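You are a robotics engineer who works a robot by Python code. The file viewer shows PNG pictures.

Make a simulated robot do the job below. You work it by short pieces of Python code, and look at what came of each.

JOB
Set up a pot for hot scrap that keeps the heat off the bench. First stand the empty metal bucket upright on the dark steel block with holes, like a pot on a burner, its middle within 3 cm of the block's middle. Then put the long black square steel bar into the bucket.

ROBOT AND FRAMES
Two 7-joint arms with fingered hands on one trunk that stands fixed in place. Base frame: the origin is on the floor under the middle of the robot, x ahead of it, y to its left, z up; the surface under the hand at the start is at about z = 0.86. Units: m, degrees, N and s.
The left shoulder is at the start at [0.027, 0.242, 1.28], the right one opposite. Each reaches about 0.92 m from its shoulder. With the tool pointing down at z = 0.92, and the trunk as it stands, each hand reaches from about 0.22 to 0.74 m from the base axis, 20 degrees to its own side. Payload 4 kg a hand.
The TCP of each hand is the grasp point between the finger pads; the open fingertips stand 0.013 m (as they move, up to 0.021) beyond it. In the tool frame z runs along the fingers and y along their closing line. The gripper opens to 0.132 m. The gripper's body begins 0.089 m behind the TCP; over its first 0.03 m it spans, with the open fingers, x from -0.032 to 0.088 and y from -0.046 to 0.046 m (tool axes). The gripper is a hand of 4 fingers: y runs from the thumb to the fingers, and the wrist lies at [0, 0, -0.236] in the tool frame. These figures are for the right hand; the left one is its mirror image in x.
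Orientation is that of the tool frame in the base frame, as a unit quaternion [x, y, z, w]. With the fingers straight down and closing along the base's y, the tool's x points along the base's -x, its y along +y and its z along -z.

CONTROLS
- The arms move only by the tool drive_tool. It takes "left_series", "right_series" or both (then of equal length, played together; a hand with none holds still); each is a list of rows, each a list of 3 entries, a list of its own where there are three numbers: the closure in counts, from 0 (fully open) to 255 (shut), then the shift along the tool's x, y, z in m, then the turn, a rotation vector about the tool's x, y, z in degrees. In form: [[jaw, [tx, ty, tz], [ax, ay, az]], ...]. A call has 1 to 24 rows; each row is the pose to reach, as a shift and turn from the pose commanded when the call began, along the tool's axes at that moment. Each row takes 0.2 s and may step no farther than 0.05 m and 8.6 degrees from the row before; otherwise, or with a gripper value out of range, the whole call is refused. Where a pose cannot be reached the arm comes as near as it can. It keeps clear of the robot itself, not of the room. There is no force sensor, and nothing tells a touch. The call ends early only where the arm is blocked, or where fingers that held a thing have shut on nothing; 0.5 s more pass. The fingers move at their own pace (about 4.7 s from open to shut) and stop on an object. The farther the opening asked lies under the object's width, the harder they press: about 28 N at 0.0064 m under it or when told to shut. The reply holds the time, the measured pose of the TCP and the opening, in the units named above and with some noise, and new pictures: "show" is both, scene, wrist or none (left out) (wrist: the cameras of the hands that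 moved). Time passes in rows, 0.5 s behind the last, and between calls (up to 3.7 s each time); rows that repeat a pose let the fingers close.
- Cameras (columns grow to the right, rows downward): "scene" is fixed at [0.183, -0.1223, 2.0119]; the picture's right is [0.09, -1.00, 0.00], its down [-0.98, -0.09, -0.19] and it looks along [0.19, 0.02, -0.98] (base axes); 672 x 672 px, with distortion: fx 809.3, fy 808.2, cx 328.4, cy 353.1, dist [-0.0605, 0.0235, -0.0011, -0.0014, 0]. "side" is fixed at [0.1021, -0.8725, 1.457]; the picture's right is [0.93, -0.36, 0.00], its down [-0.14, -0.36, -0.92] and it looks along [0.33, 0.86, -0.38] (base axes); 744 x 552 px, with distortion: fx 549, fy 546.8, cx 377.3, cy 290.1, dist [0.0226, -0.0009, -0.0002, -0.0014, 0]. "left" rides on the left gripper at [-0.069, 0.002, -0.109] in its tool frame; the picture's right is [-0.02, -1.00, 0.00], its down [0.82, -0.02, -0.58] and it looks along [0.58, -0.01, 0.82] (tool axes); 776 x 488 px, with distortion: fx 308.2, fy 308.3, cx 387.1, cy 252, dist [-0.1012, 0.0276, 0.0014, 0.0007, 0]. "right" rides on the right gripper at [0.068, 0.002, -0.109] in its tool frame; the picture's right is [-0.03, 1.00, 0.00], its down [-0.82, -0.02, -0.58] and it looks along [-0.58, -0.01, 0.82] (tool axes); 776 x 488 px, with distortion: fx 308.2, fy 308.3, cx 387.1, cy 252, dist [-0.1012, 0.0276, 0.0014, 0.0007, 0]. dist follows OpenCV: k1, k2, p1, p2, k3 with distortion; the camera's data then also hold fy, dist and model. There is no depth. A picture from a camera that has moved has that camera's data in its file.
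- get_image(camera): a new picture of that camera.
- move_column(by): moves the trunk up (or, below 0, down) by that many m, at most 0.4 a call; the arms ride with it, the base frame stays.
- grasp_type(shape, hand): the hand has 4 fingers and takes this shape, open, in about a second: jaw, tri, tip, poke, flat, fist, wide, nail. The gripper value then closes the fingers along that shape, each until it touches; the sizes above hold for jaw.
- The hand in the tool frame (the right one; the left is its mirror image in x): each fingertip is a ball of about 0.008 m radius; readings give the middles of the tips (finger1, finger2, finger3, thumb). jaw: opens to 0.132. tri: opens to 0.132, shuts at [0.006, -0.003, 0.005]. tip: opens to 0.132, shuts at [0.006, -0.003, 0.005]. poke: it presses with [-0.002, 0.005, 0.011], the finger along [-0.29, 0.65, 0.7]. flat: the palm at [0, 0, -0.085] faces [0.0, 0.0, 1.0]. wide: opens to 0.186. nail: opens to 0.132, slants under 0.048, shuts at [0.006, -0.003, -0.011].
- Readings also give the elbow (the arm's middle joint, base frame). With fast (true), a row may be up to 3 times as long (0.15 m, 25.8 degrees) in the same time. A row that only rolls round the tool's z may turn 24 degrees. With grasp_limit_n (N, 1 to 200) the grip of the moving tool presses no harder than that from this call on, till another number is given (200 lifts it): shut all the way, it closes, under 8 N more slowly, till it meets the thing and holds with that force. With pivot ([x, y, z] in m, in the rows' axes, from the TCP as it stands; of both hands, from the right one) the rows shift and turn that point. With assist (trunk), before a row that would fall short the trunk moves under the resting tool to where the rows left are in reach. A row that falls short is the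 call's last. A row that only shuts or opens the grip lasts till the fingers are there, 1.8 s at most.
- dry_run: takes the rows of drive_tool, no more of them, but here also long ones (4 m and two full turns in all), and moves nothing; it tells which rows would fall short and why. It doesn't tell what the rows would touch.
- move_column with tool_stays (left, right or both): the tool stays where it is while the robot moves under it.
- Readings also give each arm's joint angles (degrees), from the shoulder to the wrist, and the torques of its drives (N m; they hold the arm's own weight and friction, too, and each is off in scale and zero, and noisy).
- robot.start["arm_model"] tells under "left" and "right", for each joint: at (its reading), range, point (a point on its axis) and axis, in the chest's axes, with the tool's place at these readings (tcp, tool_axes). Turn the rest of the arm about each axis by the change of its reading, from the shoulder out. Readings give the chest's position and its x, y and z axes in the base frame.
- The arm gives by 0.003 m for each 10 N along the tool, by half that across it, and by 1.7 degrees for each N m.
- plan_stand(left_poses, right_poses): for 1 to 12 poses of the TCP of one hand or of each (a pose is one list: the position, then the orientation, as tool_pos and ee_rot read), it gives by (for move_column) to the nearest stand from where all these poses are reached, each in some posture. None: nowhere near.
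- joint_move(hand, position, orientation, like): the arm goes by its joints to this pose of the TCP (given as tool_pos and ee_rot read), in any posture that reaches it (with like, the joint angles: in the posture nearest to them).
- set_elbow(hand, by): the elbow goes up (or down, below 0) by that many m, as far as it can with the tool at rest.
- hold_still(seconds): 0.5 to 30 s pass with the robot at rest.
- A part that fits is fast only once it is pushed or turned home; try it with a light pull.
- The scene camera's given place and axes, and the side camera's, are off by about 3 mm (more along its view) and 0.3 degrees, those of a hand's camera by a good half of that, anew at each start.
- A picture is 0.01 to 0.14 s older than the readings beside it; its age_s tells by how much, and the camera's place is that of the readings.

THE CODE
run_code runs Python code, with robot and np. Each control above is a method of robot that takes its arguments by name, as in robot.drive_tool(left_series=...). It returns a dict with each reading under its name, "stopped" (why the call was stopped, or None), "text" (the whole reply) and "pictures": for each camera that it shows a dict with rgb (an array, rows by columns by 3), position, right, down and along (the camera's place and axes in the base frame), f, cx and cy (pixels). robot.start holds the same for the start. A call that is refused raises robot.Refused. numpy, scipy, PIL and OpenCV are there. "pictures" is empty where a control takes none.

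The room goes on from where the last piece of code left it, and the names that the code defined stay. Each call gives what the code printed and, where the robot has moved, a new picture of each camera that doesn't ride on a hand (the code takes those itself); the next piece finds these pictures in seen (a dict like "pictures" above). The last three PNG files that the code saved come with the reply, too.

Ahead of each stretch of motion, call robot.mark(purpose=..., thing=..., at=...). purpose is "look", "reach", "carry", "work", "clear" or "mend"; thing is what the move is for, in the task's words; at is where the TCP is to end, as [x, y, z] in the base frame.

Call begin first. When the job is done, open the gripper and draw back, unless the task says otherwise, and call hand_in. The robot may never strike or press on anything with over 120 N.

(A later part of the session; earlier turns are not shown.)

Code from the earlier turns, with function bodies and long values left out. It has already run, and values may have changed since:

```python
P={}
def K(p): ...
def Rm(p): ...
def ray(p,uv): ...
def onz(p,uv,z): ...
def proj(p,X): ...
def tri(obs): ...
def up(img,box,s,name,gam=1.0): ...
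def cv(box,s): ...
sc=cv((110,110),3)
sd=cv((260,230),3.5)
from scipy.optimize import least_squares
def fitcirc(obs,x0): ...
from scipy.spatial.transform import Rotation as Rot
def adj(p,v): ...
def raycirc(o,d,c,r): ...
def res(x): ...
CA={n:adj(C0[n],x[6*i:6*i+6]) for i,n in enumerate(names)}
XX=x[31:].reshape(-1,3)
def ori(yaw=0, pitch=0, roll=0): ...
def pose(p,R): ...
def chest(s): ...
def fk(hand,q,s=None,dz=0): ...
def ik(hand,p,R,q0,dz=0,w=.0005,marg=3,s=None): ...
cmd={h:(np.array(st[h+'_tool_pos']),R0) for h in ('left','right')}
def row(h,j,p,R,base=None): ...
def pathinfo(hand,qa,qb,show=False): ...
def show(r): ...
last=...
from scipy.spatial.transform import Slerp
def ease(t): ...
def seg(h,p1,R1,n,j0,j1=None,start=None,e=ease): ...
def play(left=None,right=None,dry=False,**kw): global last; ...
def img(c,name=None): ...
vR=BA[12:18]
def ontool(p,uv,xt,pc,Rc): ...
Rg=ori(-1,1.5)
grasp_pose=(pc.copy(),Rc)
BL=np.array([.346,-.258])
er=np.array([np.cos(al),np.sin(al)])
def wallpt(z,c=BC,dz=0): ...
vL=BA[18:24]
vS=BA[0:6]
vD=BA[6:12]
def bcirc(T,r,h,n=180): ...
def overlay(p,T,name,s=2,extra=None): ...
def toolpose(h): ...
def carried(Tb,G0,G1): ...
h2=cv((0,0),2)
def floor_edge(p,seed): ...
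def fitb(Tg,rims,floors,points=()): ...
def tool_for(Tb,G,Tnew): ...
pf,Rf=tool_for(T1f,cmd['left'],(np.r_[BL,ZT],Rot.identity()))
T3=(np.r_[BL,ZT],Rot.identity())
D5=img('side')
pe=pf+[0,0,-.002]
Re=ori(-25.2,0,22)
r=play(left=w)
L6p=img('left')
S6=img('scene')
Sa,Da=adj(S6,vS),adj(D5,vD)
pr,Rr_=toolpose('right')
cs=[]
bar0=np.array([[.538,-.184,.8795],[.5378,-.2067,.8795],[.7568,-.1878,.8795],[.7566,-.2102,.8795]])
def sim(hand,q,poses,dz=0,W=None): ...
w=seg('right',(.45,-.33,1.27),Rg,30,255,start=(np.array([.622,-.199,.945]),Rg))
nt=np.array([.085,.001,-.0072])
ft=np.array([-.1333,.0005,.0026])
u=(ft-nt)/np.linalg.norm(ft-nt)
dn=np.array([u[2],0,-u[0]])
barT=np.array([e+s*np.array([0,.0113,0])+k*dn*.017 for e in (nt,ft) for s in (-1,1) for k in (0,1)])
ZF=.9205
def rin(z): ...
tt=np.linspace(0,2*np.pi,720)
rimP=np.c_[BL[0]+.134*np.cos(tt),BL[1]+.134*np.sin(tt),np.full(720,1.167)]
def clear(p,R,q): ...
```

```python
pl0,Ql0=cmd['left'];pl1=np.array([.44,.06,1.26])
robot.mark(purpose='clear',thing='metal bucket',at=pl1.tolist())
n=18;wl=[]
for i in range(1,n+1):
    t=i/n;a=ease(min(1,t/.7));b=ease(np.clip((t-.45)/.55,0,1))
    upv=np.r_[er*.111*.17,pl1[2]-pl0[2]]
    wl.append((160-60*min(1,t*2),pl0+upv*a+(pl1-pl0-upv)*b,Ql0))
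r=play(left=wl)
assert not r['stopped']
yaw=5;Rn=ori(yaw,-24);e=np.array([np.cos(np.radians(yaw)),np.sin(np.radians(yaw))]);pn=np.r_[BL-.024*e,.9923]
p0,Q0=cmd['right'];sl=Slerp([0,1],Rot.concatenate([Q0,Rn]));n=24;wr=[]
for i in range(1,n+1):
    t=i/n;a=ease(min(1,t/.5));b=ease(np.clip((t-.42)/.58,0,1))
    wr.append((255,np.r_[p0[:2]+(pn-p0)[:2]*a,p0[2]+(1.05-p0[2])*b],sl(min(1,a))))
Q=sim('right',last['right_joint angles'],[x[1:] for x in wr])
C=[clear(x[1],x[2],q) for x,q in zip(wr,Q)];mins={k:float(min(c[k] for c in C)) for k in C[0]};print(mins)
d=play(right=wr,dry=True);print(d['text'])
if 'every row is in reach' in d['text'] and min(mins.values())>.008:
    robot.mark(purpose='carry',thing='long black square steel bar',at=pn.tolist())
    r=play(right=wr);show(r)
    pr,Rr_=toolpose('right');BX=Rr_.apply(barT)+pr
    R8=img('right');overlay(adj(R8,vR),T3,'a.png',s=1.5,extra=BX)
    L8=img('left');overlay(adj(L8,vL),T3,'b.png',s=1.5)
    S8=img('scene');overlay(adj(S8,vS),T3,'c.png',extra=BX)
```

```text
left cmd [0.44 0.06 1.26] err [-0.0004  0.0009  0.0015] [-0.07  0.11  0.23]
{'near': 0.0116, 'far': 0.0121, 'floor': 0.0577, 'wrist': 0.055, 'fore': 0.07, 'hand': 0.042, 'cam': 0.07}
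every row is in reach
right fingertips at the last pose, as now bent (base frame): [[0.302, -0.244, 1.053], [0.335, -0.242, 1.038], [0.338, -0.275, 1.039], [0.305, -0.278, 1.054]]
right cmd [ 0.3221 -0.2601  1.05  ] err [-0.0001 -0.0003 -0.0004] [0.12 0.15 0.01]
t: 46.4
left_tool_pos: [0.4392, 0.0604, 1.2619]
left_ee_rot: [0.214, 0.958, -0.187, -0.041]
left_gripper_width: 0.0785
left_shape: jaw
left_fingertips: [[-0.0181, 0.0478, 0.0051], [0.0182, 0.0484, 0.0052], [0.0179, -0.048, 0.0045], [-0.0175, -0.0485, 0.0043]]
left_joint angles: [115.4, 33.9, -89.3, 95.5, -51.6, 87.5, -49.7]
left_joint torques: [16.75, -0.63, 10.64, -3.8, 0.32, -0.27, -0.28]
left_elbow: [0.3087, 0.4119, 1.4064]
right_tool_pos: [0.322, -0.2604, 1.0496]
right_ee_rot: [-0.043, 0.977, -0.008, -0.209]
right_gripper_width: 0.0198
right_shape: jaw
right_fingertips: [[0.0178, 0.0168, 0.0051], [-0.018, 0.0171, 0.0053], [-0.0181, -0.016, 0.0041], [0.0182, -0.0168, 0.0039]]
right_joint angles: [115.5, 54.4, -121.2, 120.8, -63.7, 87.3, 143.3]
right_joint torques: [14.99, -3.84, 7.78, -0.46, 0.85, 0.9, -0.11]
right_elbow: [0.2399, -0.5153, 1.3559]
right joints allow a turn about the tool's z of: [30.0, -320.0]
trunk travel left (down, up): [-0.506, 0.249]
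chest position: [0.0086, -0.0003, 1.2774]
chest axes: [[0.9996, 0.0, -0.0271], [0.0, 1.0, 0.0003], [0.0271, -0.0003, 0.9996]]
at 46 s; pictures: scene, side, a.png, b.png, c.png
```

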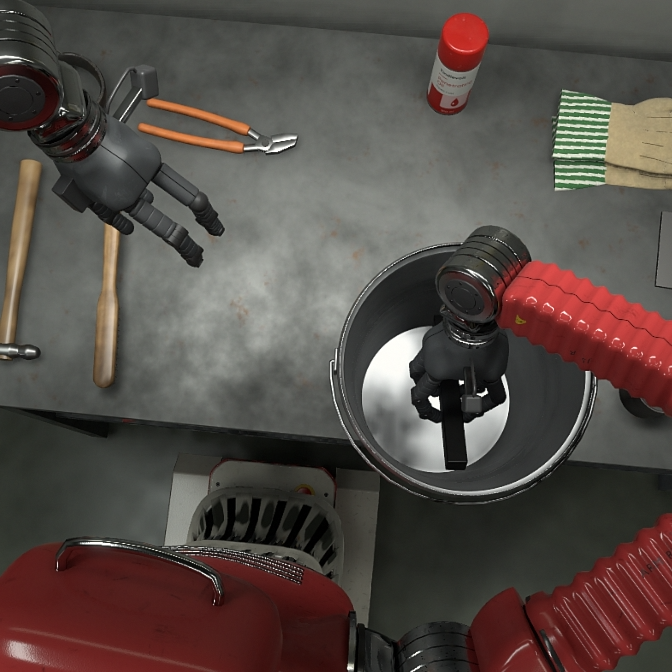

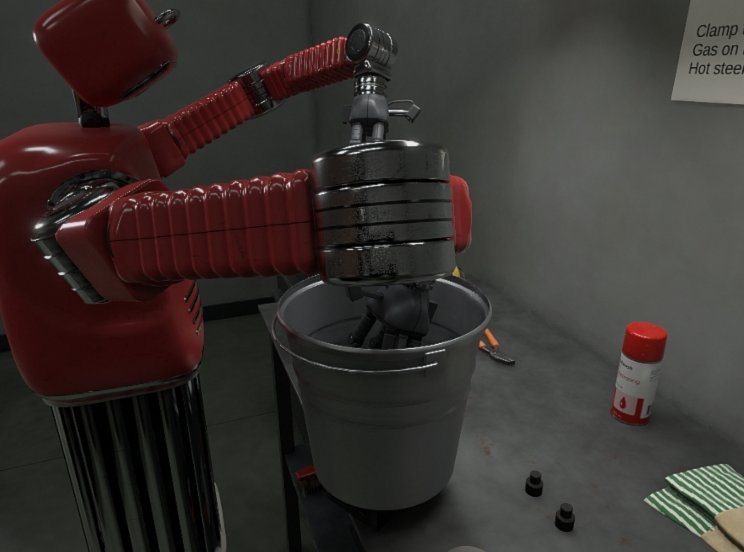

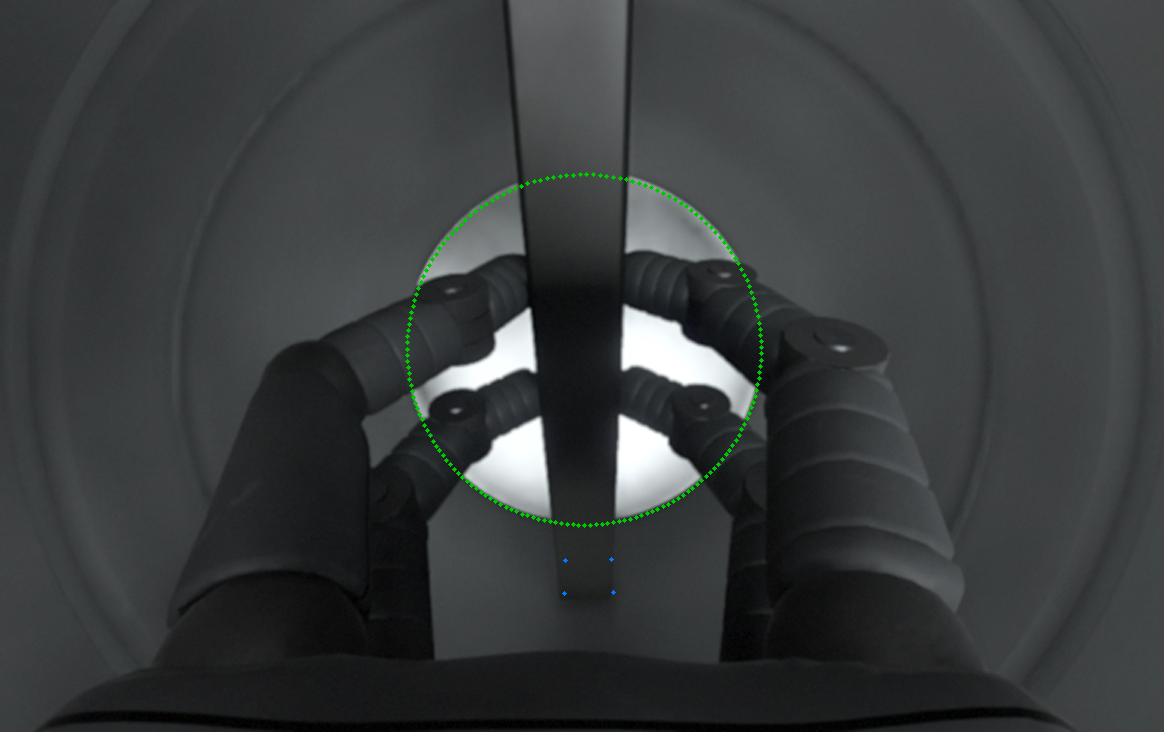

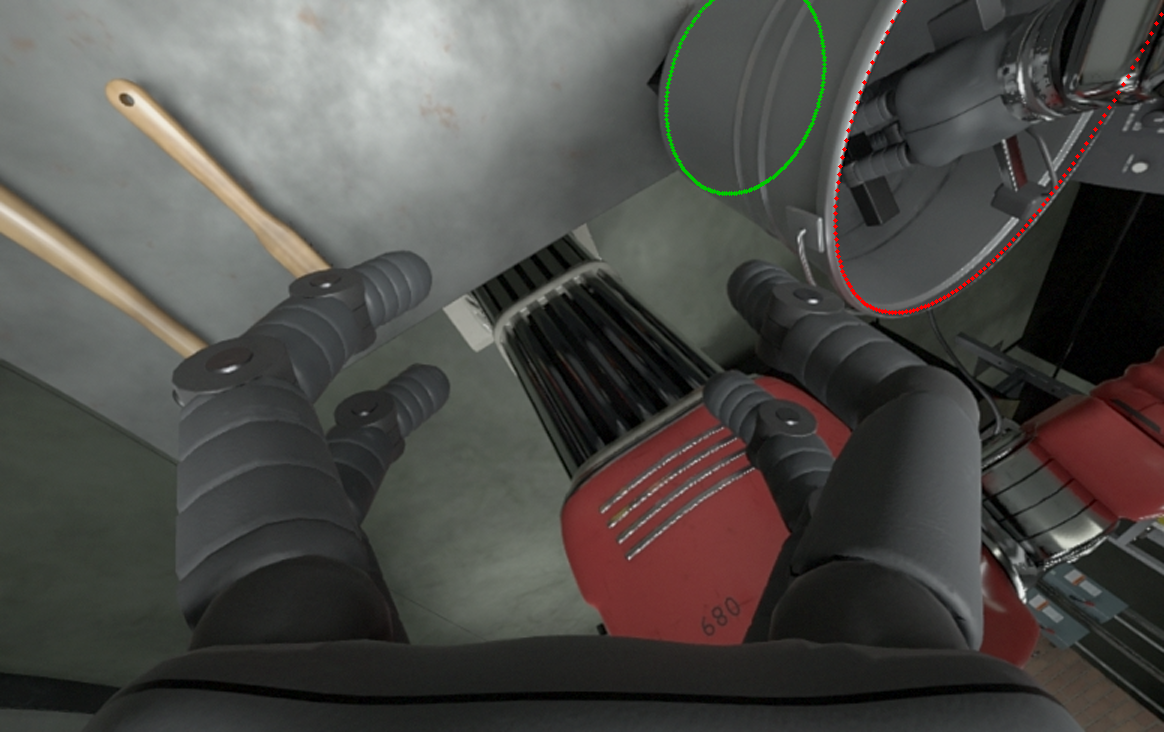

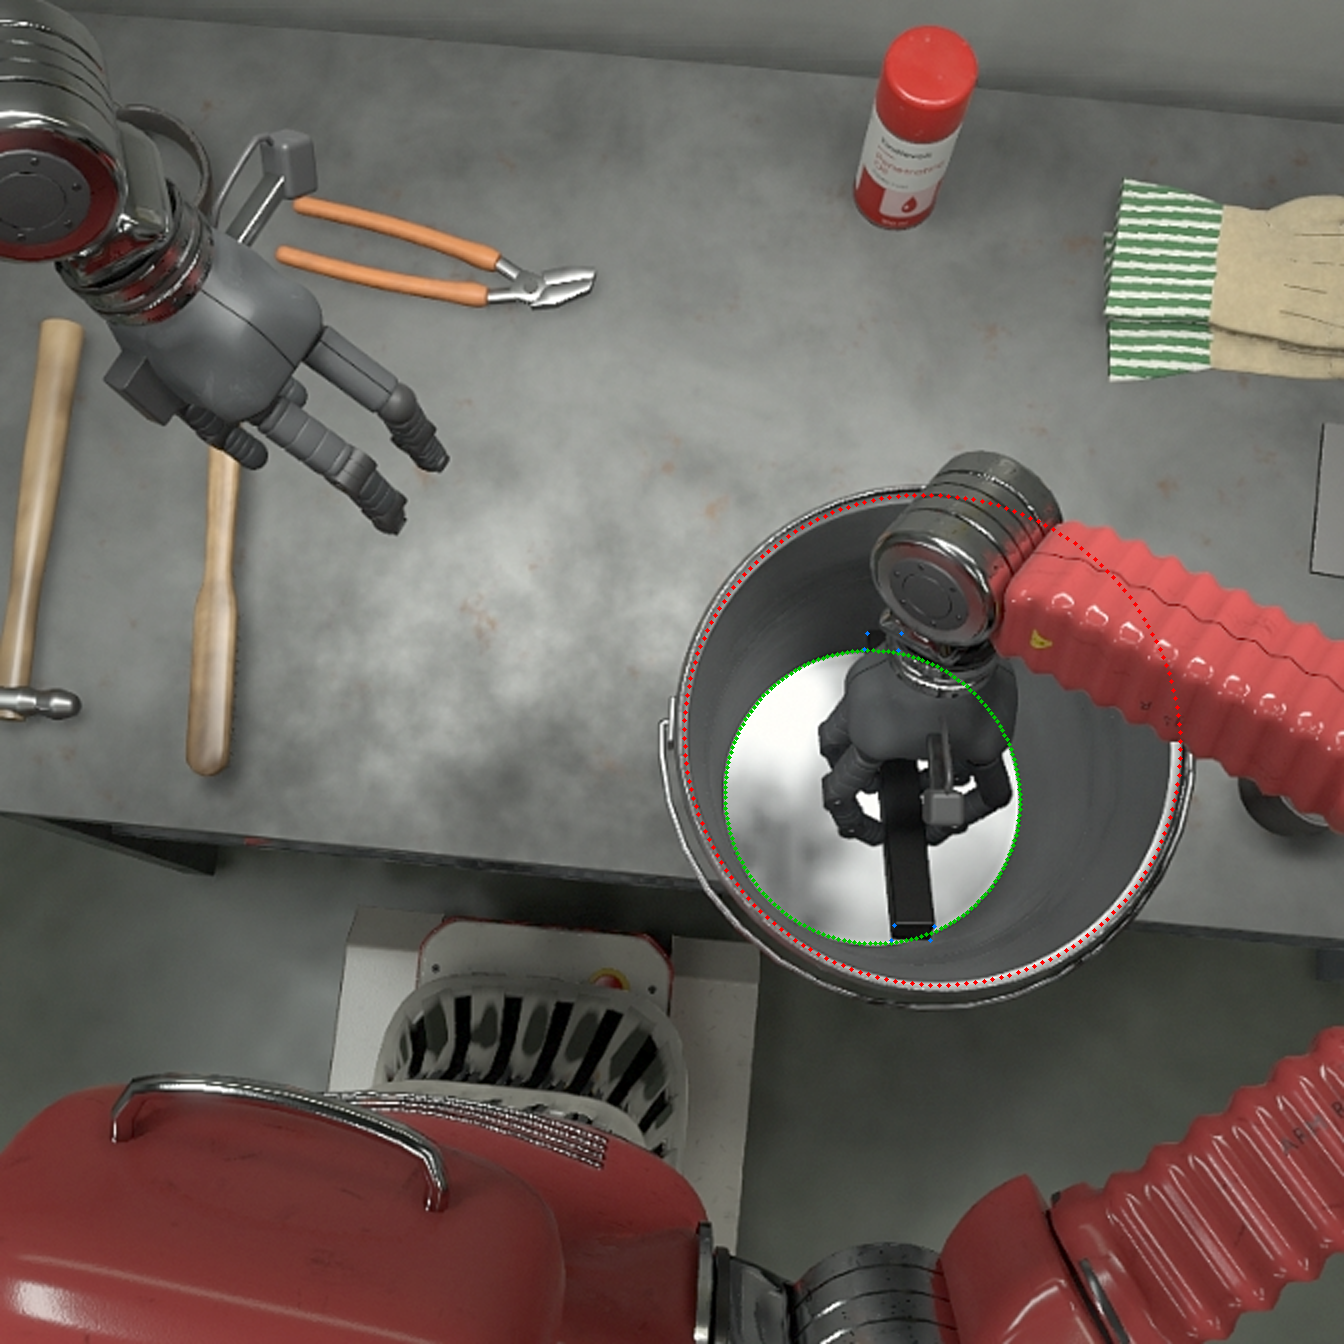

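```python
pn2=np.r_[BL-.025*e,.9905]
robot.mark(purpose='carry',thing='long black square steel bar',at=pn2.tolist())
r=play(right=seg('right',pn2,Rn,10,255));show(r)
def pics():
    global R8,S8,L8
    pr,Rr_=toolpose('right');BX=Rr_.apply(barT)+pr
    R8=img('right');overlay(adj(R8,vR),T3,'a.png',s=1.5,extra=BX)
    S8=img('scene');overlay(adj(S8,vS),T3,'c.png',extra=BX)
pics()
```

```text
right cmd [ 0.3211 -0.2602  0.9905] err [0.0008 0.0003 0.0013] [0.12 0.15 0.01]
t: 48.6
left_tool_pos: [0.4393, 0.0605, 1.2617]
left_ee_rot: [0.214, 0.958, -0.187, -0.041]
left_gripper_width: 0.0785
left_shape: jaw
left_fingertips: [[-0.0181, 0.0478, 0.0051], [0.0182, 0.0484, 0.0052], [0.0179, -0.048, 0.0045], [-0.0175, -0.0485, 0.0043]]
left_joint angles: [115.4, 33.9, -89.3, 95.5, -51.6, 87.5, -49.7]
left_joint torques: [16.69, -0.41, 10.61, -3.63, 0.36, -0.27, -0.27]
left_elbow: [0.3087, 0.4119, 1.4064]
right_tool_pos: [0.3219, -0.2599, 0.9918]
right_ee_rot: [-0.043, 0.977, -0.008, -0.209]
right_gripper_width: 0.0198
right_shape: jaw
right_fingertips: [[0.0178, 0.0168, 0.0051], [-0.018, 0.0171, 0.0053], [-0.0181, -0.016, 0.0041], [0.0182, -0.0168, 0.0039]]
right_joint angles: [108.5, 53.0, -123.5, 119.6, -70.1, 81.4, 143.2]
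right_joint torques: [15.13, -2.49, 7.29, 0.78, 0.75, 0.88, -0.13]
right_elbow: [0.2548, -0.51, 1.3324]
right joints allow a turn about the tool's z of: [30.0, -320.0]
trunk travel left (down, up): [-0.506, 0.249]
chest position: [0.0087, -0.0003, 1.2774]
chest axes: [[0.9996, 0.0, -0.0272], [0.0, 1.0, 0.0003], [0.0272, -0.0003, 0.9996]]
at 49 s; pictures: scene, side, a.png, c.png
```

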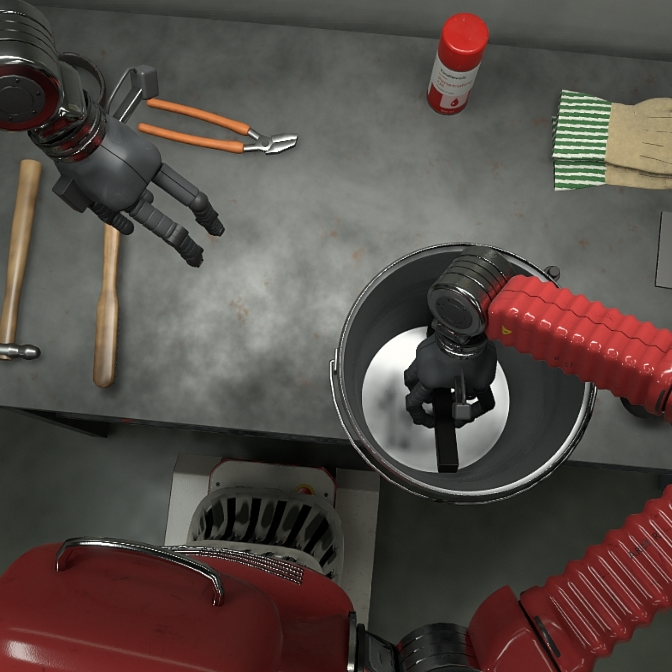

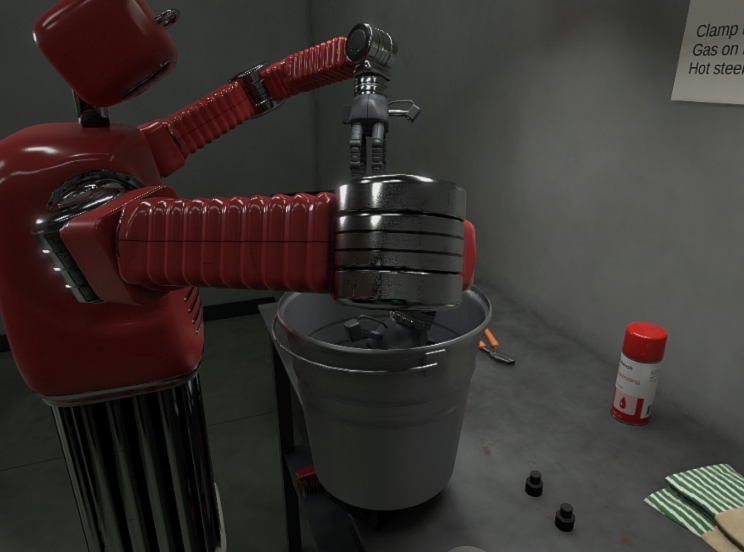

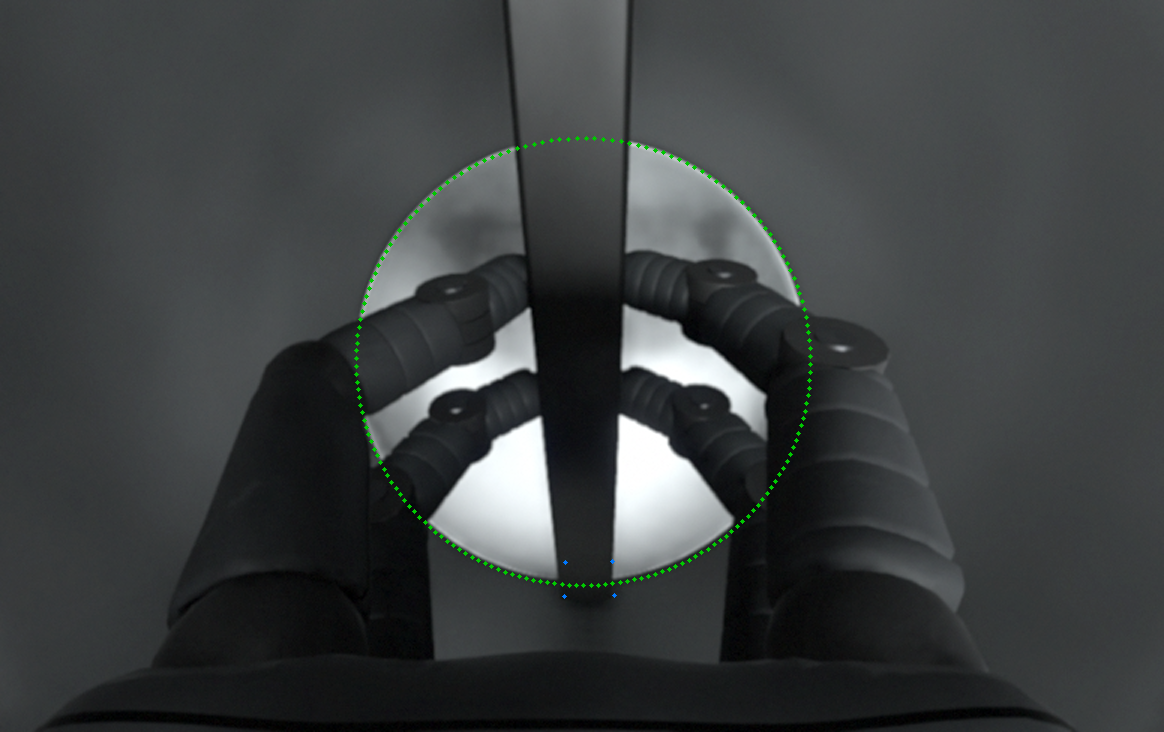

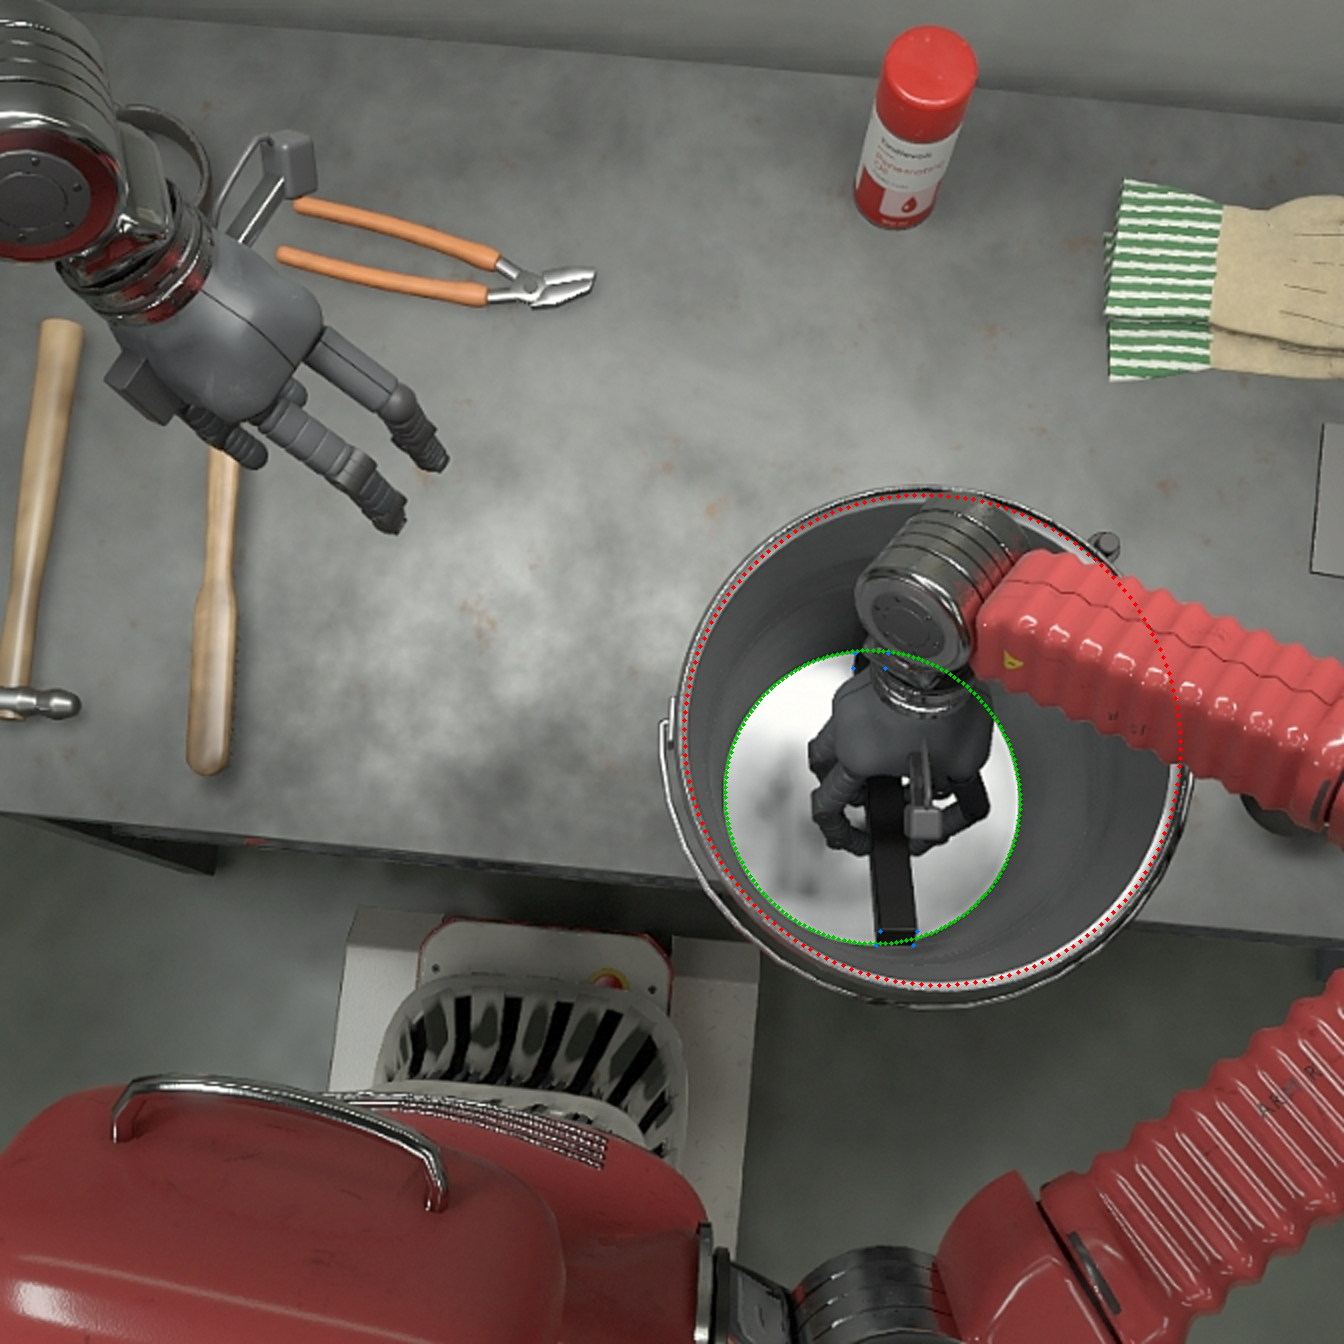

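```python
Rn3=ori(yaw,-20.5);pn3=np.r_[BL-.025*e,.9808]
Q=sim('right',last['right_joint angles'],[(pn3,Rn3)]);print(clear(pn3,Rn3,Q[-1]))
robot.mark(purpose='carry',thing='long black square steel bar',at=pn3.tolist())
r=play(right=seg('right',pn3,Rn3,6,255));show(r)
pics()
```

```text
{'near': np.float64(0.001), 'far': np.float64(0.003), 'floor': np.float64(-0.0045), 'wrist': np.float64(0.023), 'fore': np.float64(0.032), 'hand': np.float64(0.034), 'cam': np.float64(0.052)}
right cmd [ 0.3211 -0.2602  0.9808] err [0.001  0.0003 0.0005] [0.1  0.26 0.1 ]
t: 50.3
left_tool_pos: [0.4393, 0.0606, 1.2617]
left_ee_rot: [0.214, 0.958, -0.187, -0.041]
left_gripper_width: 0.0785
left_shape: jaw
left_fingertips: [[-0.0181, 0.0478, 0.0051], [0.0182, 0.0484, 0.0052], [0.0179, -0.048, 0.0045], [-0.0175, -0.0485, 0.0043]]
left_joint angles: [115.4, 33.9, -89.3, 95.5, -51.6, 87.5, -49.7]
left_joint torques: [16.97, -0.02, 10.79, -3.53, 0.35, -0.29, -0.28]
left_elbow: [0.3087, 0.4119, 1.4064]
right_tool_pos: [0.3221, -0.2599, 0.9813]
right_ee_rot: [-0.044, 0.983, -0.007, -0.18]
right_gripper_width: 0.0198
right_shape: jaw
right_fingertips: [[0.0178, 0.0168, 0.0051], [-0.018, 0.0171, 0.0053], [-0.0181, -0.016, 0.0041], [0.0182, -0.0168, 0.0039]]
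right_joint angles: [108.2, 54.3, -123.9, 122.1, -74.1, 78.8, 144.9]
right_joint torques: [14.42, -3.48, 7.1, 0.89, 0.85, 1.01, -0.12]
right_elbow: [0.2466, -0.5145, 1.3286]
right joints allow a turn about the tool's z of: [30.0, -320.0]
trunk travel left (down, up): [-0.506, 0.249]
chest position: [0.0087, -0.0002, 1.2774]
chest axes: [[0.9996, 0.0, -0.0272], [0.0, 1.0, 0.0002], [0.0272, -0.0002, 0.9996]]
at 50 s; pictures: scene, side, a.png, c.png
```

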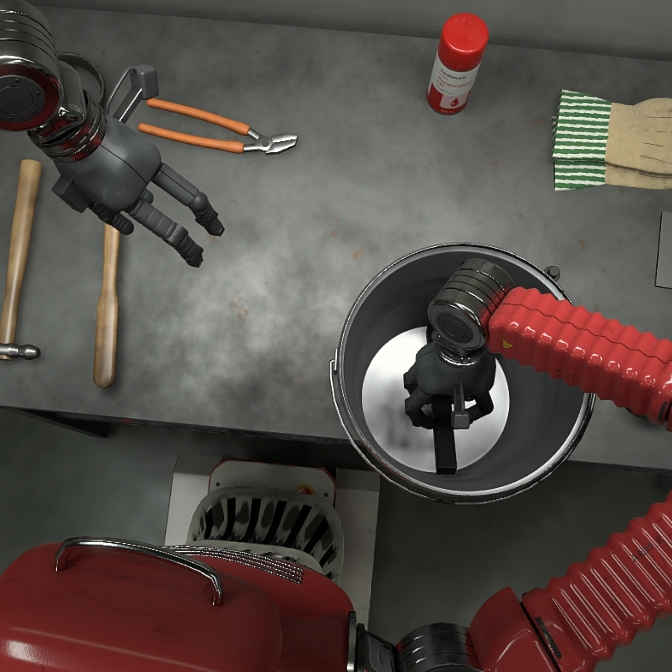

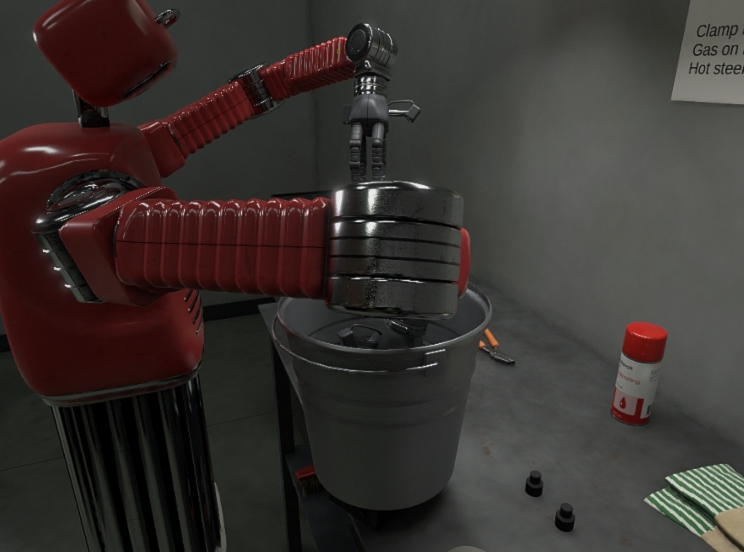

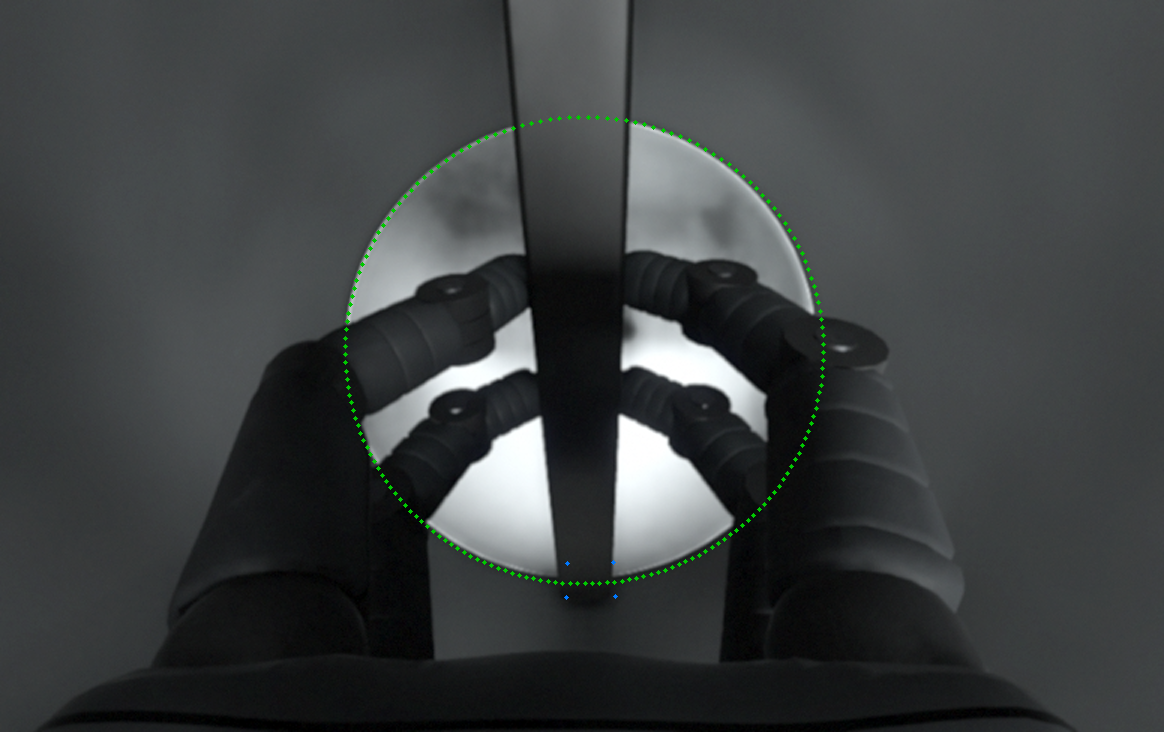

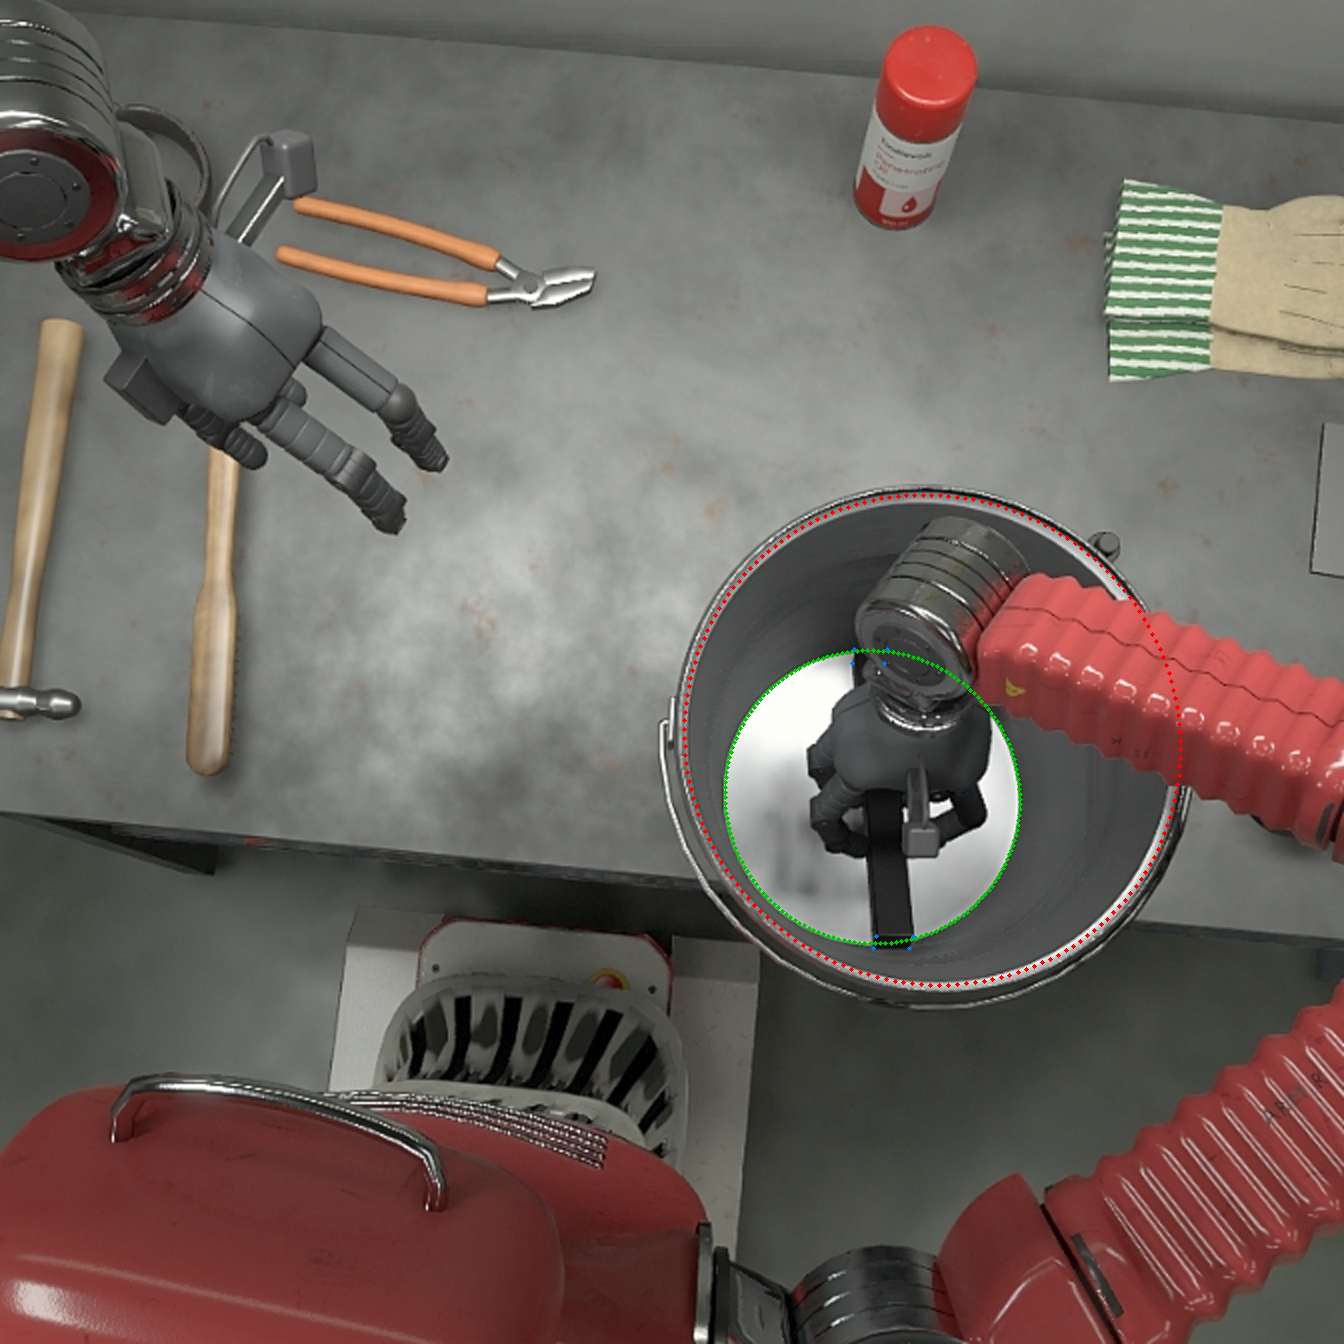

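```python
Rn4=ori(yaw,-20);pn4=pn3+[0,0,-.003]
robot.mark(purpose='carry',thing='long black square steel bar',at=pn4.tolist())
r=play(right=seg('right',pn4,Rn4,3,255)+[(160,pn4,Rn4)]);show(r)
pics()
```

```text
right cmd [ 0.3211 -0.2602  0.9778] err [-0.0004 -0.0005  0.0009] [ 0.2  -0.05  0.09]
t: 52.2
left_tool_pos: [0.4392, 0.0615, 1.2616]
left_ee_rot: [0.214, 0.958, -0.187, -0.041]
left_gripper_width: 0.0785
left_shape: jaw
left_fingertips: [[-0.0181, 0.0478, 0.0051], [0.0182, 0.0484, 0.0052], [0.0179, -0.048, 0.0045], [-0.0175, -0.0485, 0.0043]]
left_joint angles: [115.4, 33.9, -89.3, 95.5, -51.6, 87.5, -49.7]
left_joint torques: [16.81, -0.53, 10.34, -3.78, 0.36, -0.34, -0.31]
left_elbow: [0.3087, 0.4119, 1.4064]
right_tool_pos: [0.3207, -0.2607, 0.9787]
right_ee_rot: [-0.044, 0.984, -0.006, -0.173]
right_gripper_width: 0.0488
right_shape: jaw
right_fingertips: [[0.0185, 0.0327, 0.0054], [-0.0178, 0.0315, 0.0059], [-0.0179, -0.0325, 0.0058], [0.0194, -0.0336, 0.0048]]
right_joint angles: [108.1, 54.7, -124.1, 122.6, -75.2, 78.1, 145.4]
right_joint torques: [12.45, -2.85, 5.81, 0.79, 0.43, 0.39, -0.11]
right_elbow: [0.2478, -0.5162, 1.326]
right joints allow a turn about the tool's z of: [30.0, -320.0]
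trunk travel left (down, up): [-0.506, 0.249]
chest position: [0.0081, 0.0002, 1.2785]
chest axes: [[0.9996, 0.0, -0.0267], [0.0, 1.0, 0.0], [0.0267, 0.0, 0.9996]]
at 52 s; pictures: scene, side, a.png, c.png
```

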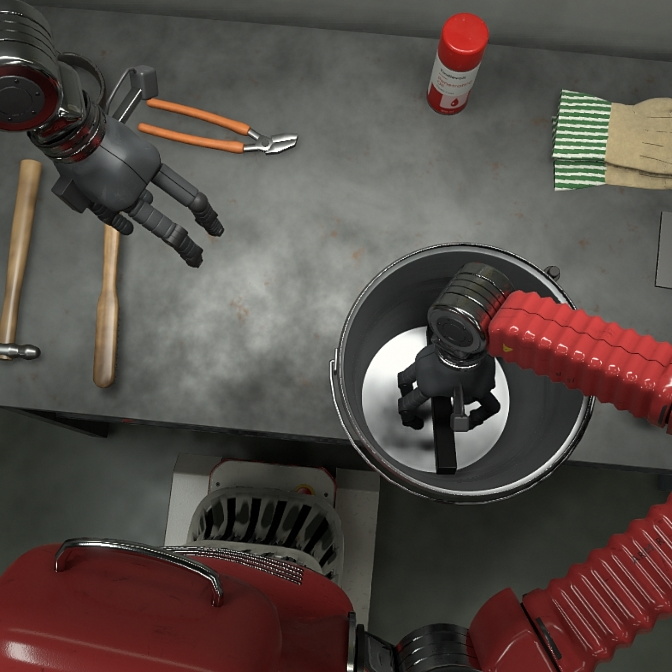

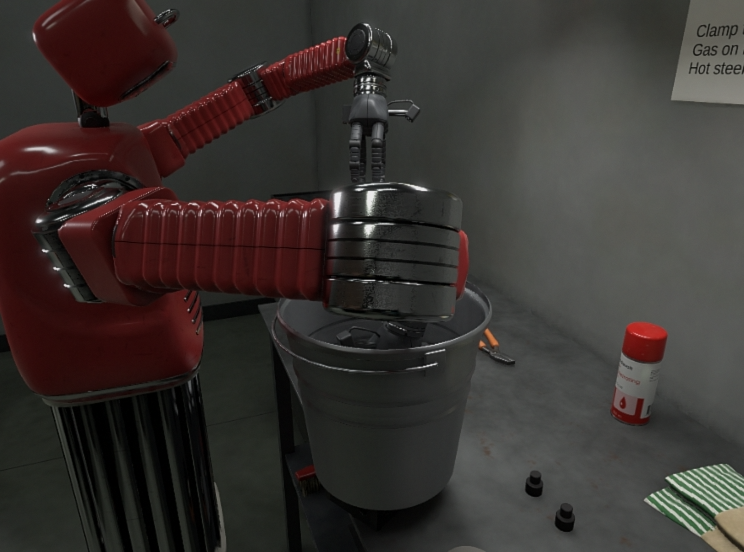

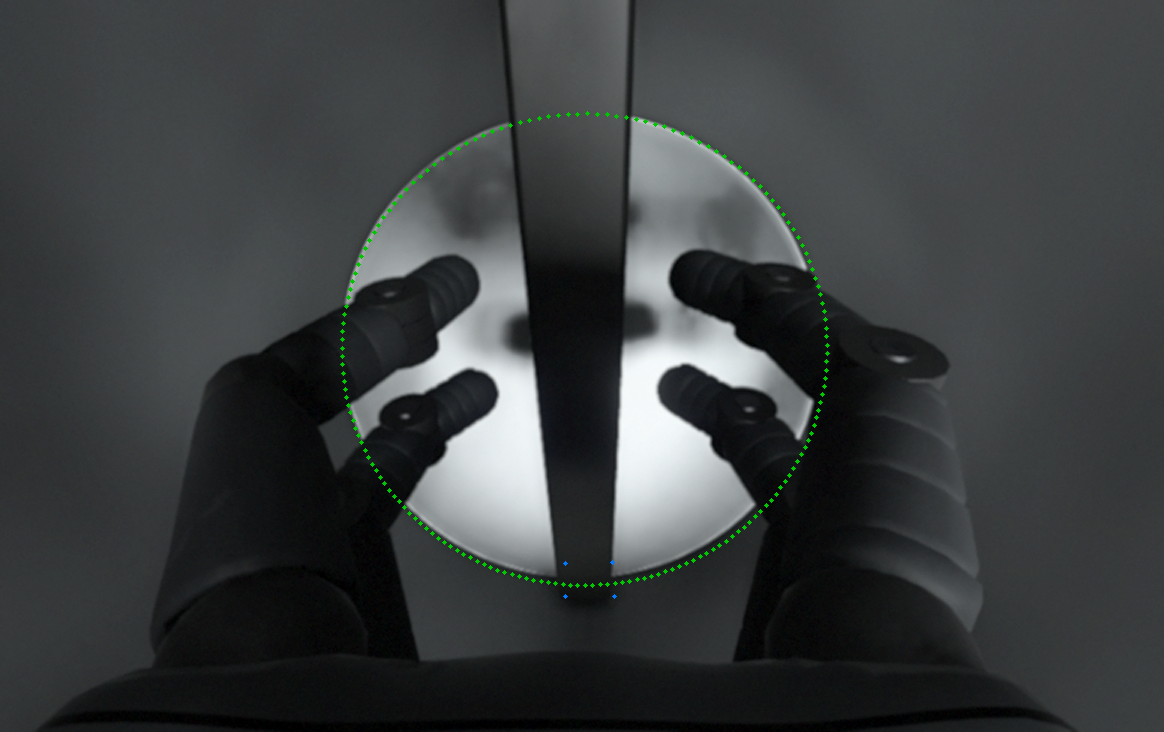

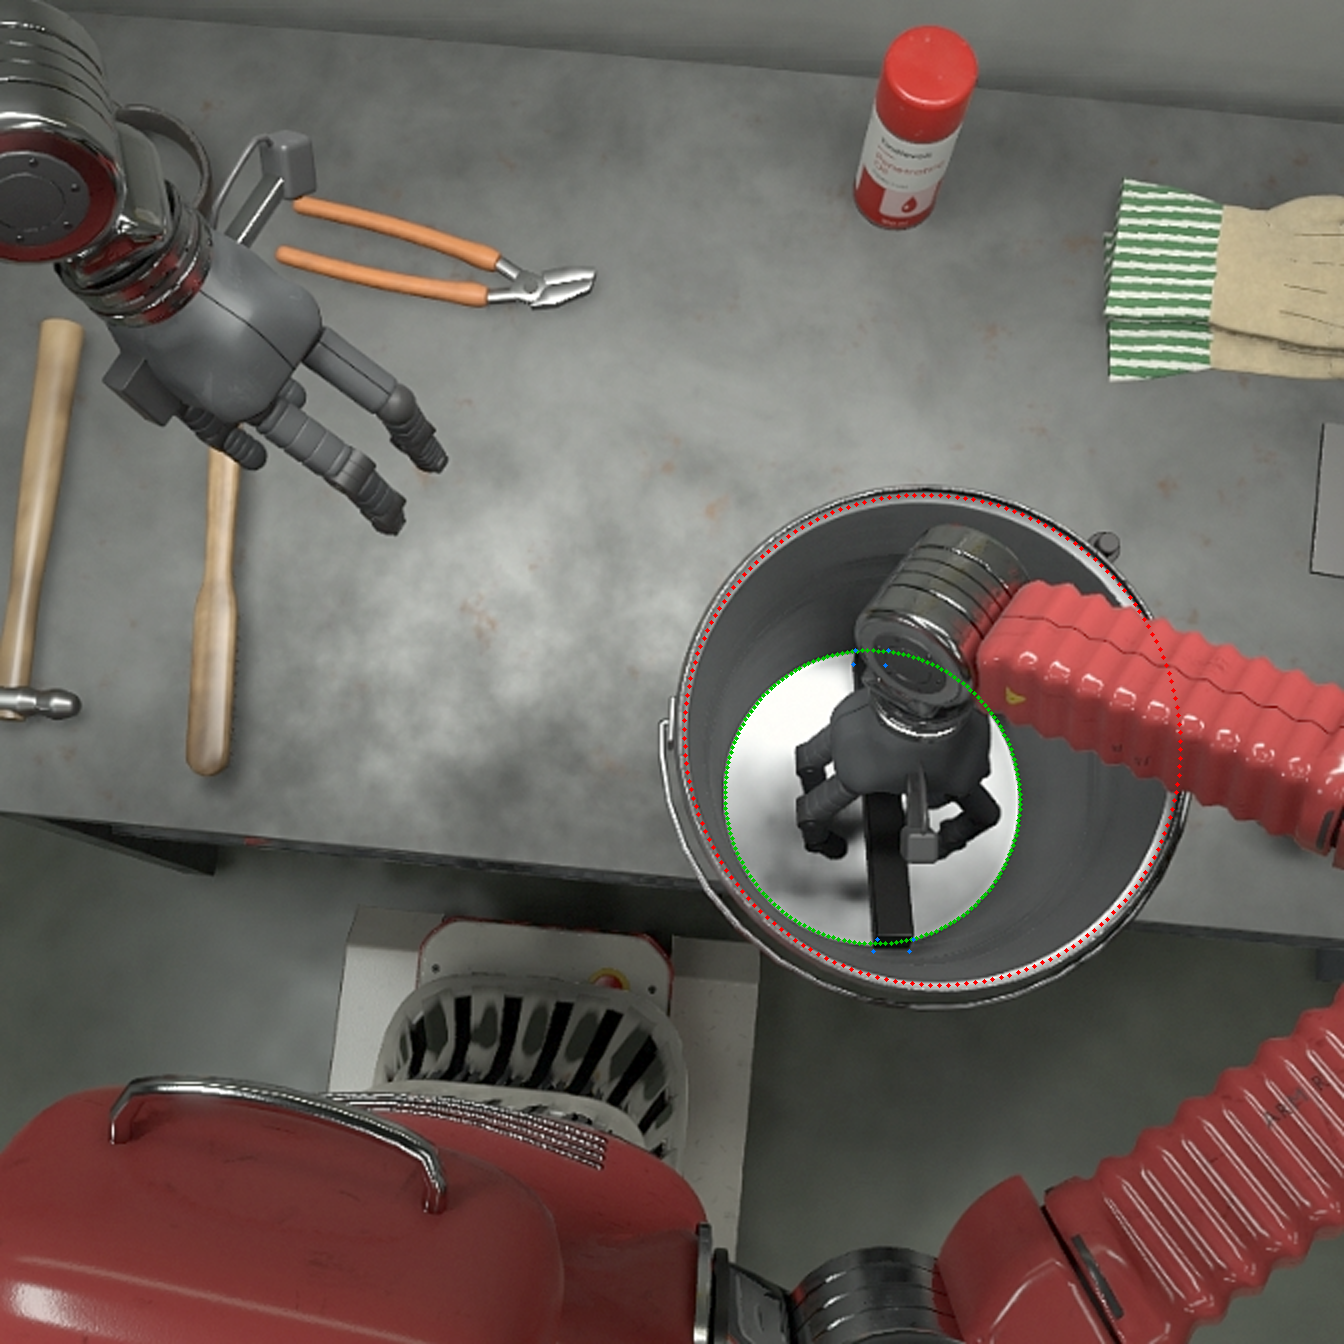

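```python
pend=np.array([.42,-.36,1.31]);Rend=ori(0,0)
p0,Q0=cmd['right'];sl=Slerp([0,1],Rot.concatenate([Q0,Rend]));n=24;wr=[]
for i in range(1,n+1):
    t=i/n;a=ease(min(1,t/.75));b=ease(np.clip((t-.52)/.48,0,1))
    wr.append((160*(1-np.clip((t-.35)/.65,0,1)),np.r_[p0[:2]+(pend-p0)[:2]*b,p0[2]+(pend[2]-p0[2])*a],sl(min(1,b))))
print([np.round(x[1],3).tolist() for x in wr[10:18]])
d=play(right=wr,dry=True);print(d['text'])
if 'every row is in reach' in d['text']:
    robot.mark(purpose='clear',thing='long black square steel bar',at=pend.tolist())
    r=play(right=wr);show(r)
    S9=img('scene');overlay(adj(S9,vS),T3,'a.png',extra=XX[:6])
    D9=img('side')
    both=np.concatenate([P['side']['rgb'][400:552,290:480],D9['rgb'][400:552,290:480]],1);up(both,(0,0,380,152),4,'b.png',.5)
    L9=img('left')
    blk=np.array([tri([(CA['S'],sc(*a)),(CA['D'],sd(*b))])[0] for a,b in [((815,762),(459,677)),((1007,680),(631,768)),((1140,971),(406,957)),((946,1056),(229,843))]])
    overlay(adj(L9,vL),T3,'c.png',s=1.5,extra=np.r_[blk,blk-[0,0,.049]])
    fe=np.array([onz(adj(S9,vS),uv,.917)[:2] for sd_ in ((400,400),(480,400)) for uv in floor_edge(S9,sd_)])
    fe=fe[np.hypot(*(fe-BL).T)>.095]
    c=least_squares(lambda x:np.hypot(*(fe-x[:2]).T)-x[2],[*BL,.1]).x;print('bucket middle',c,'block middle',blk.mean(0),len(fe))
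```

```text
[[0.321, -0.26, 1.198], [0.321, -0.26, 1.224], [0.322, -0.261, 1.247], [0.326, -0.265, 1.268], [0.333, -0.272, 1.285], [0.343, -0.282, 1.299], [0.355, -0.294, 1.307], [0.367, -0.307, 1.31]]
every row is in reach
right fingertips at the last pose, as now bent (base frame): [[0.402, -0.327, 1.305], [0.438, -0.328, 1.304], [0.438, -0.392, 1.304], [0.401, -0.393, 1.305]]
right cmd [ 0.42 -0.36  1.31] err [ 0.0015  0.0004 -0.0006] [ 0.23  0.11 -0.11]
t: 57.5
left_tool_pos: [0.4392, 0.0615, 1.2616]
left_ee_rot: [0.214, 0.958, -0.187, -0.041]
left_gripper_width: 0.0785
left_shape: jaw
left_fingertips: [[-0.0181, 0.0478, 0.0051], [0.0182, 0.0484, 0.0052], [0.0179, -0.048, 0.0045], [-0.0175, -0.0485, 0.0043]]
left_joint angles: [115.3, 33.9, -89.3, 95.5, -51.7, 87.5, -49.7]
left_joint torques: [16.6, -0.52, 10.73, -3.55, 0.36, -0.29, -0.31]
left_elbow: [0.3087, 0.4119, 1.4064]
right_tool_pos: [0.4215, -0.3596, 1.3094]
right_ee_rot: [0.001, 1.0, 0.002, -0.001]
right_gripper_width: 0.1151
right_shape: jaw
right_fingertips: [[0.0182, 0.0681, 0.0056], [-0.0181, 0.069, 0.0061], [-0.0177, -0.0686, 0.0056], [0.0191, -0.068, 0.005]]
right_joint angles: [141.6, 59.4, -111.2, 98.6, -61.8, 108.7, 129.2]
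right_joint torques: [11.23, -10.12, 6.42, -1.17, 0.06, 0.1, -0.05]
right_elbow: [0.1685, -0.53, 1.433]
right joints allow a turn about the tool's z of: [50.0, -300.0]
trunk travel left (down, up): [-0.506, 0.249]
chest position: [0.008, 0.0001, 1.2788]
chest axes: [[0.9996, 0.0, -0.0266], [0.0, 1.0, 0.0001], [0.0266, -0.0001, 0.9996]]
bucket middle [ 0.3456 -0.2568  0.1007] block middle [ 0.3462 -0.2584  0.9104] 14
at 58 s; pictures: scene, side, a.png, b.png, c.png
```

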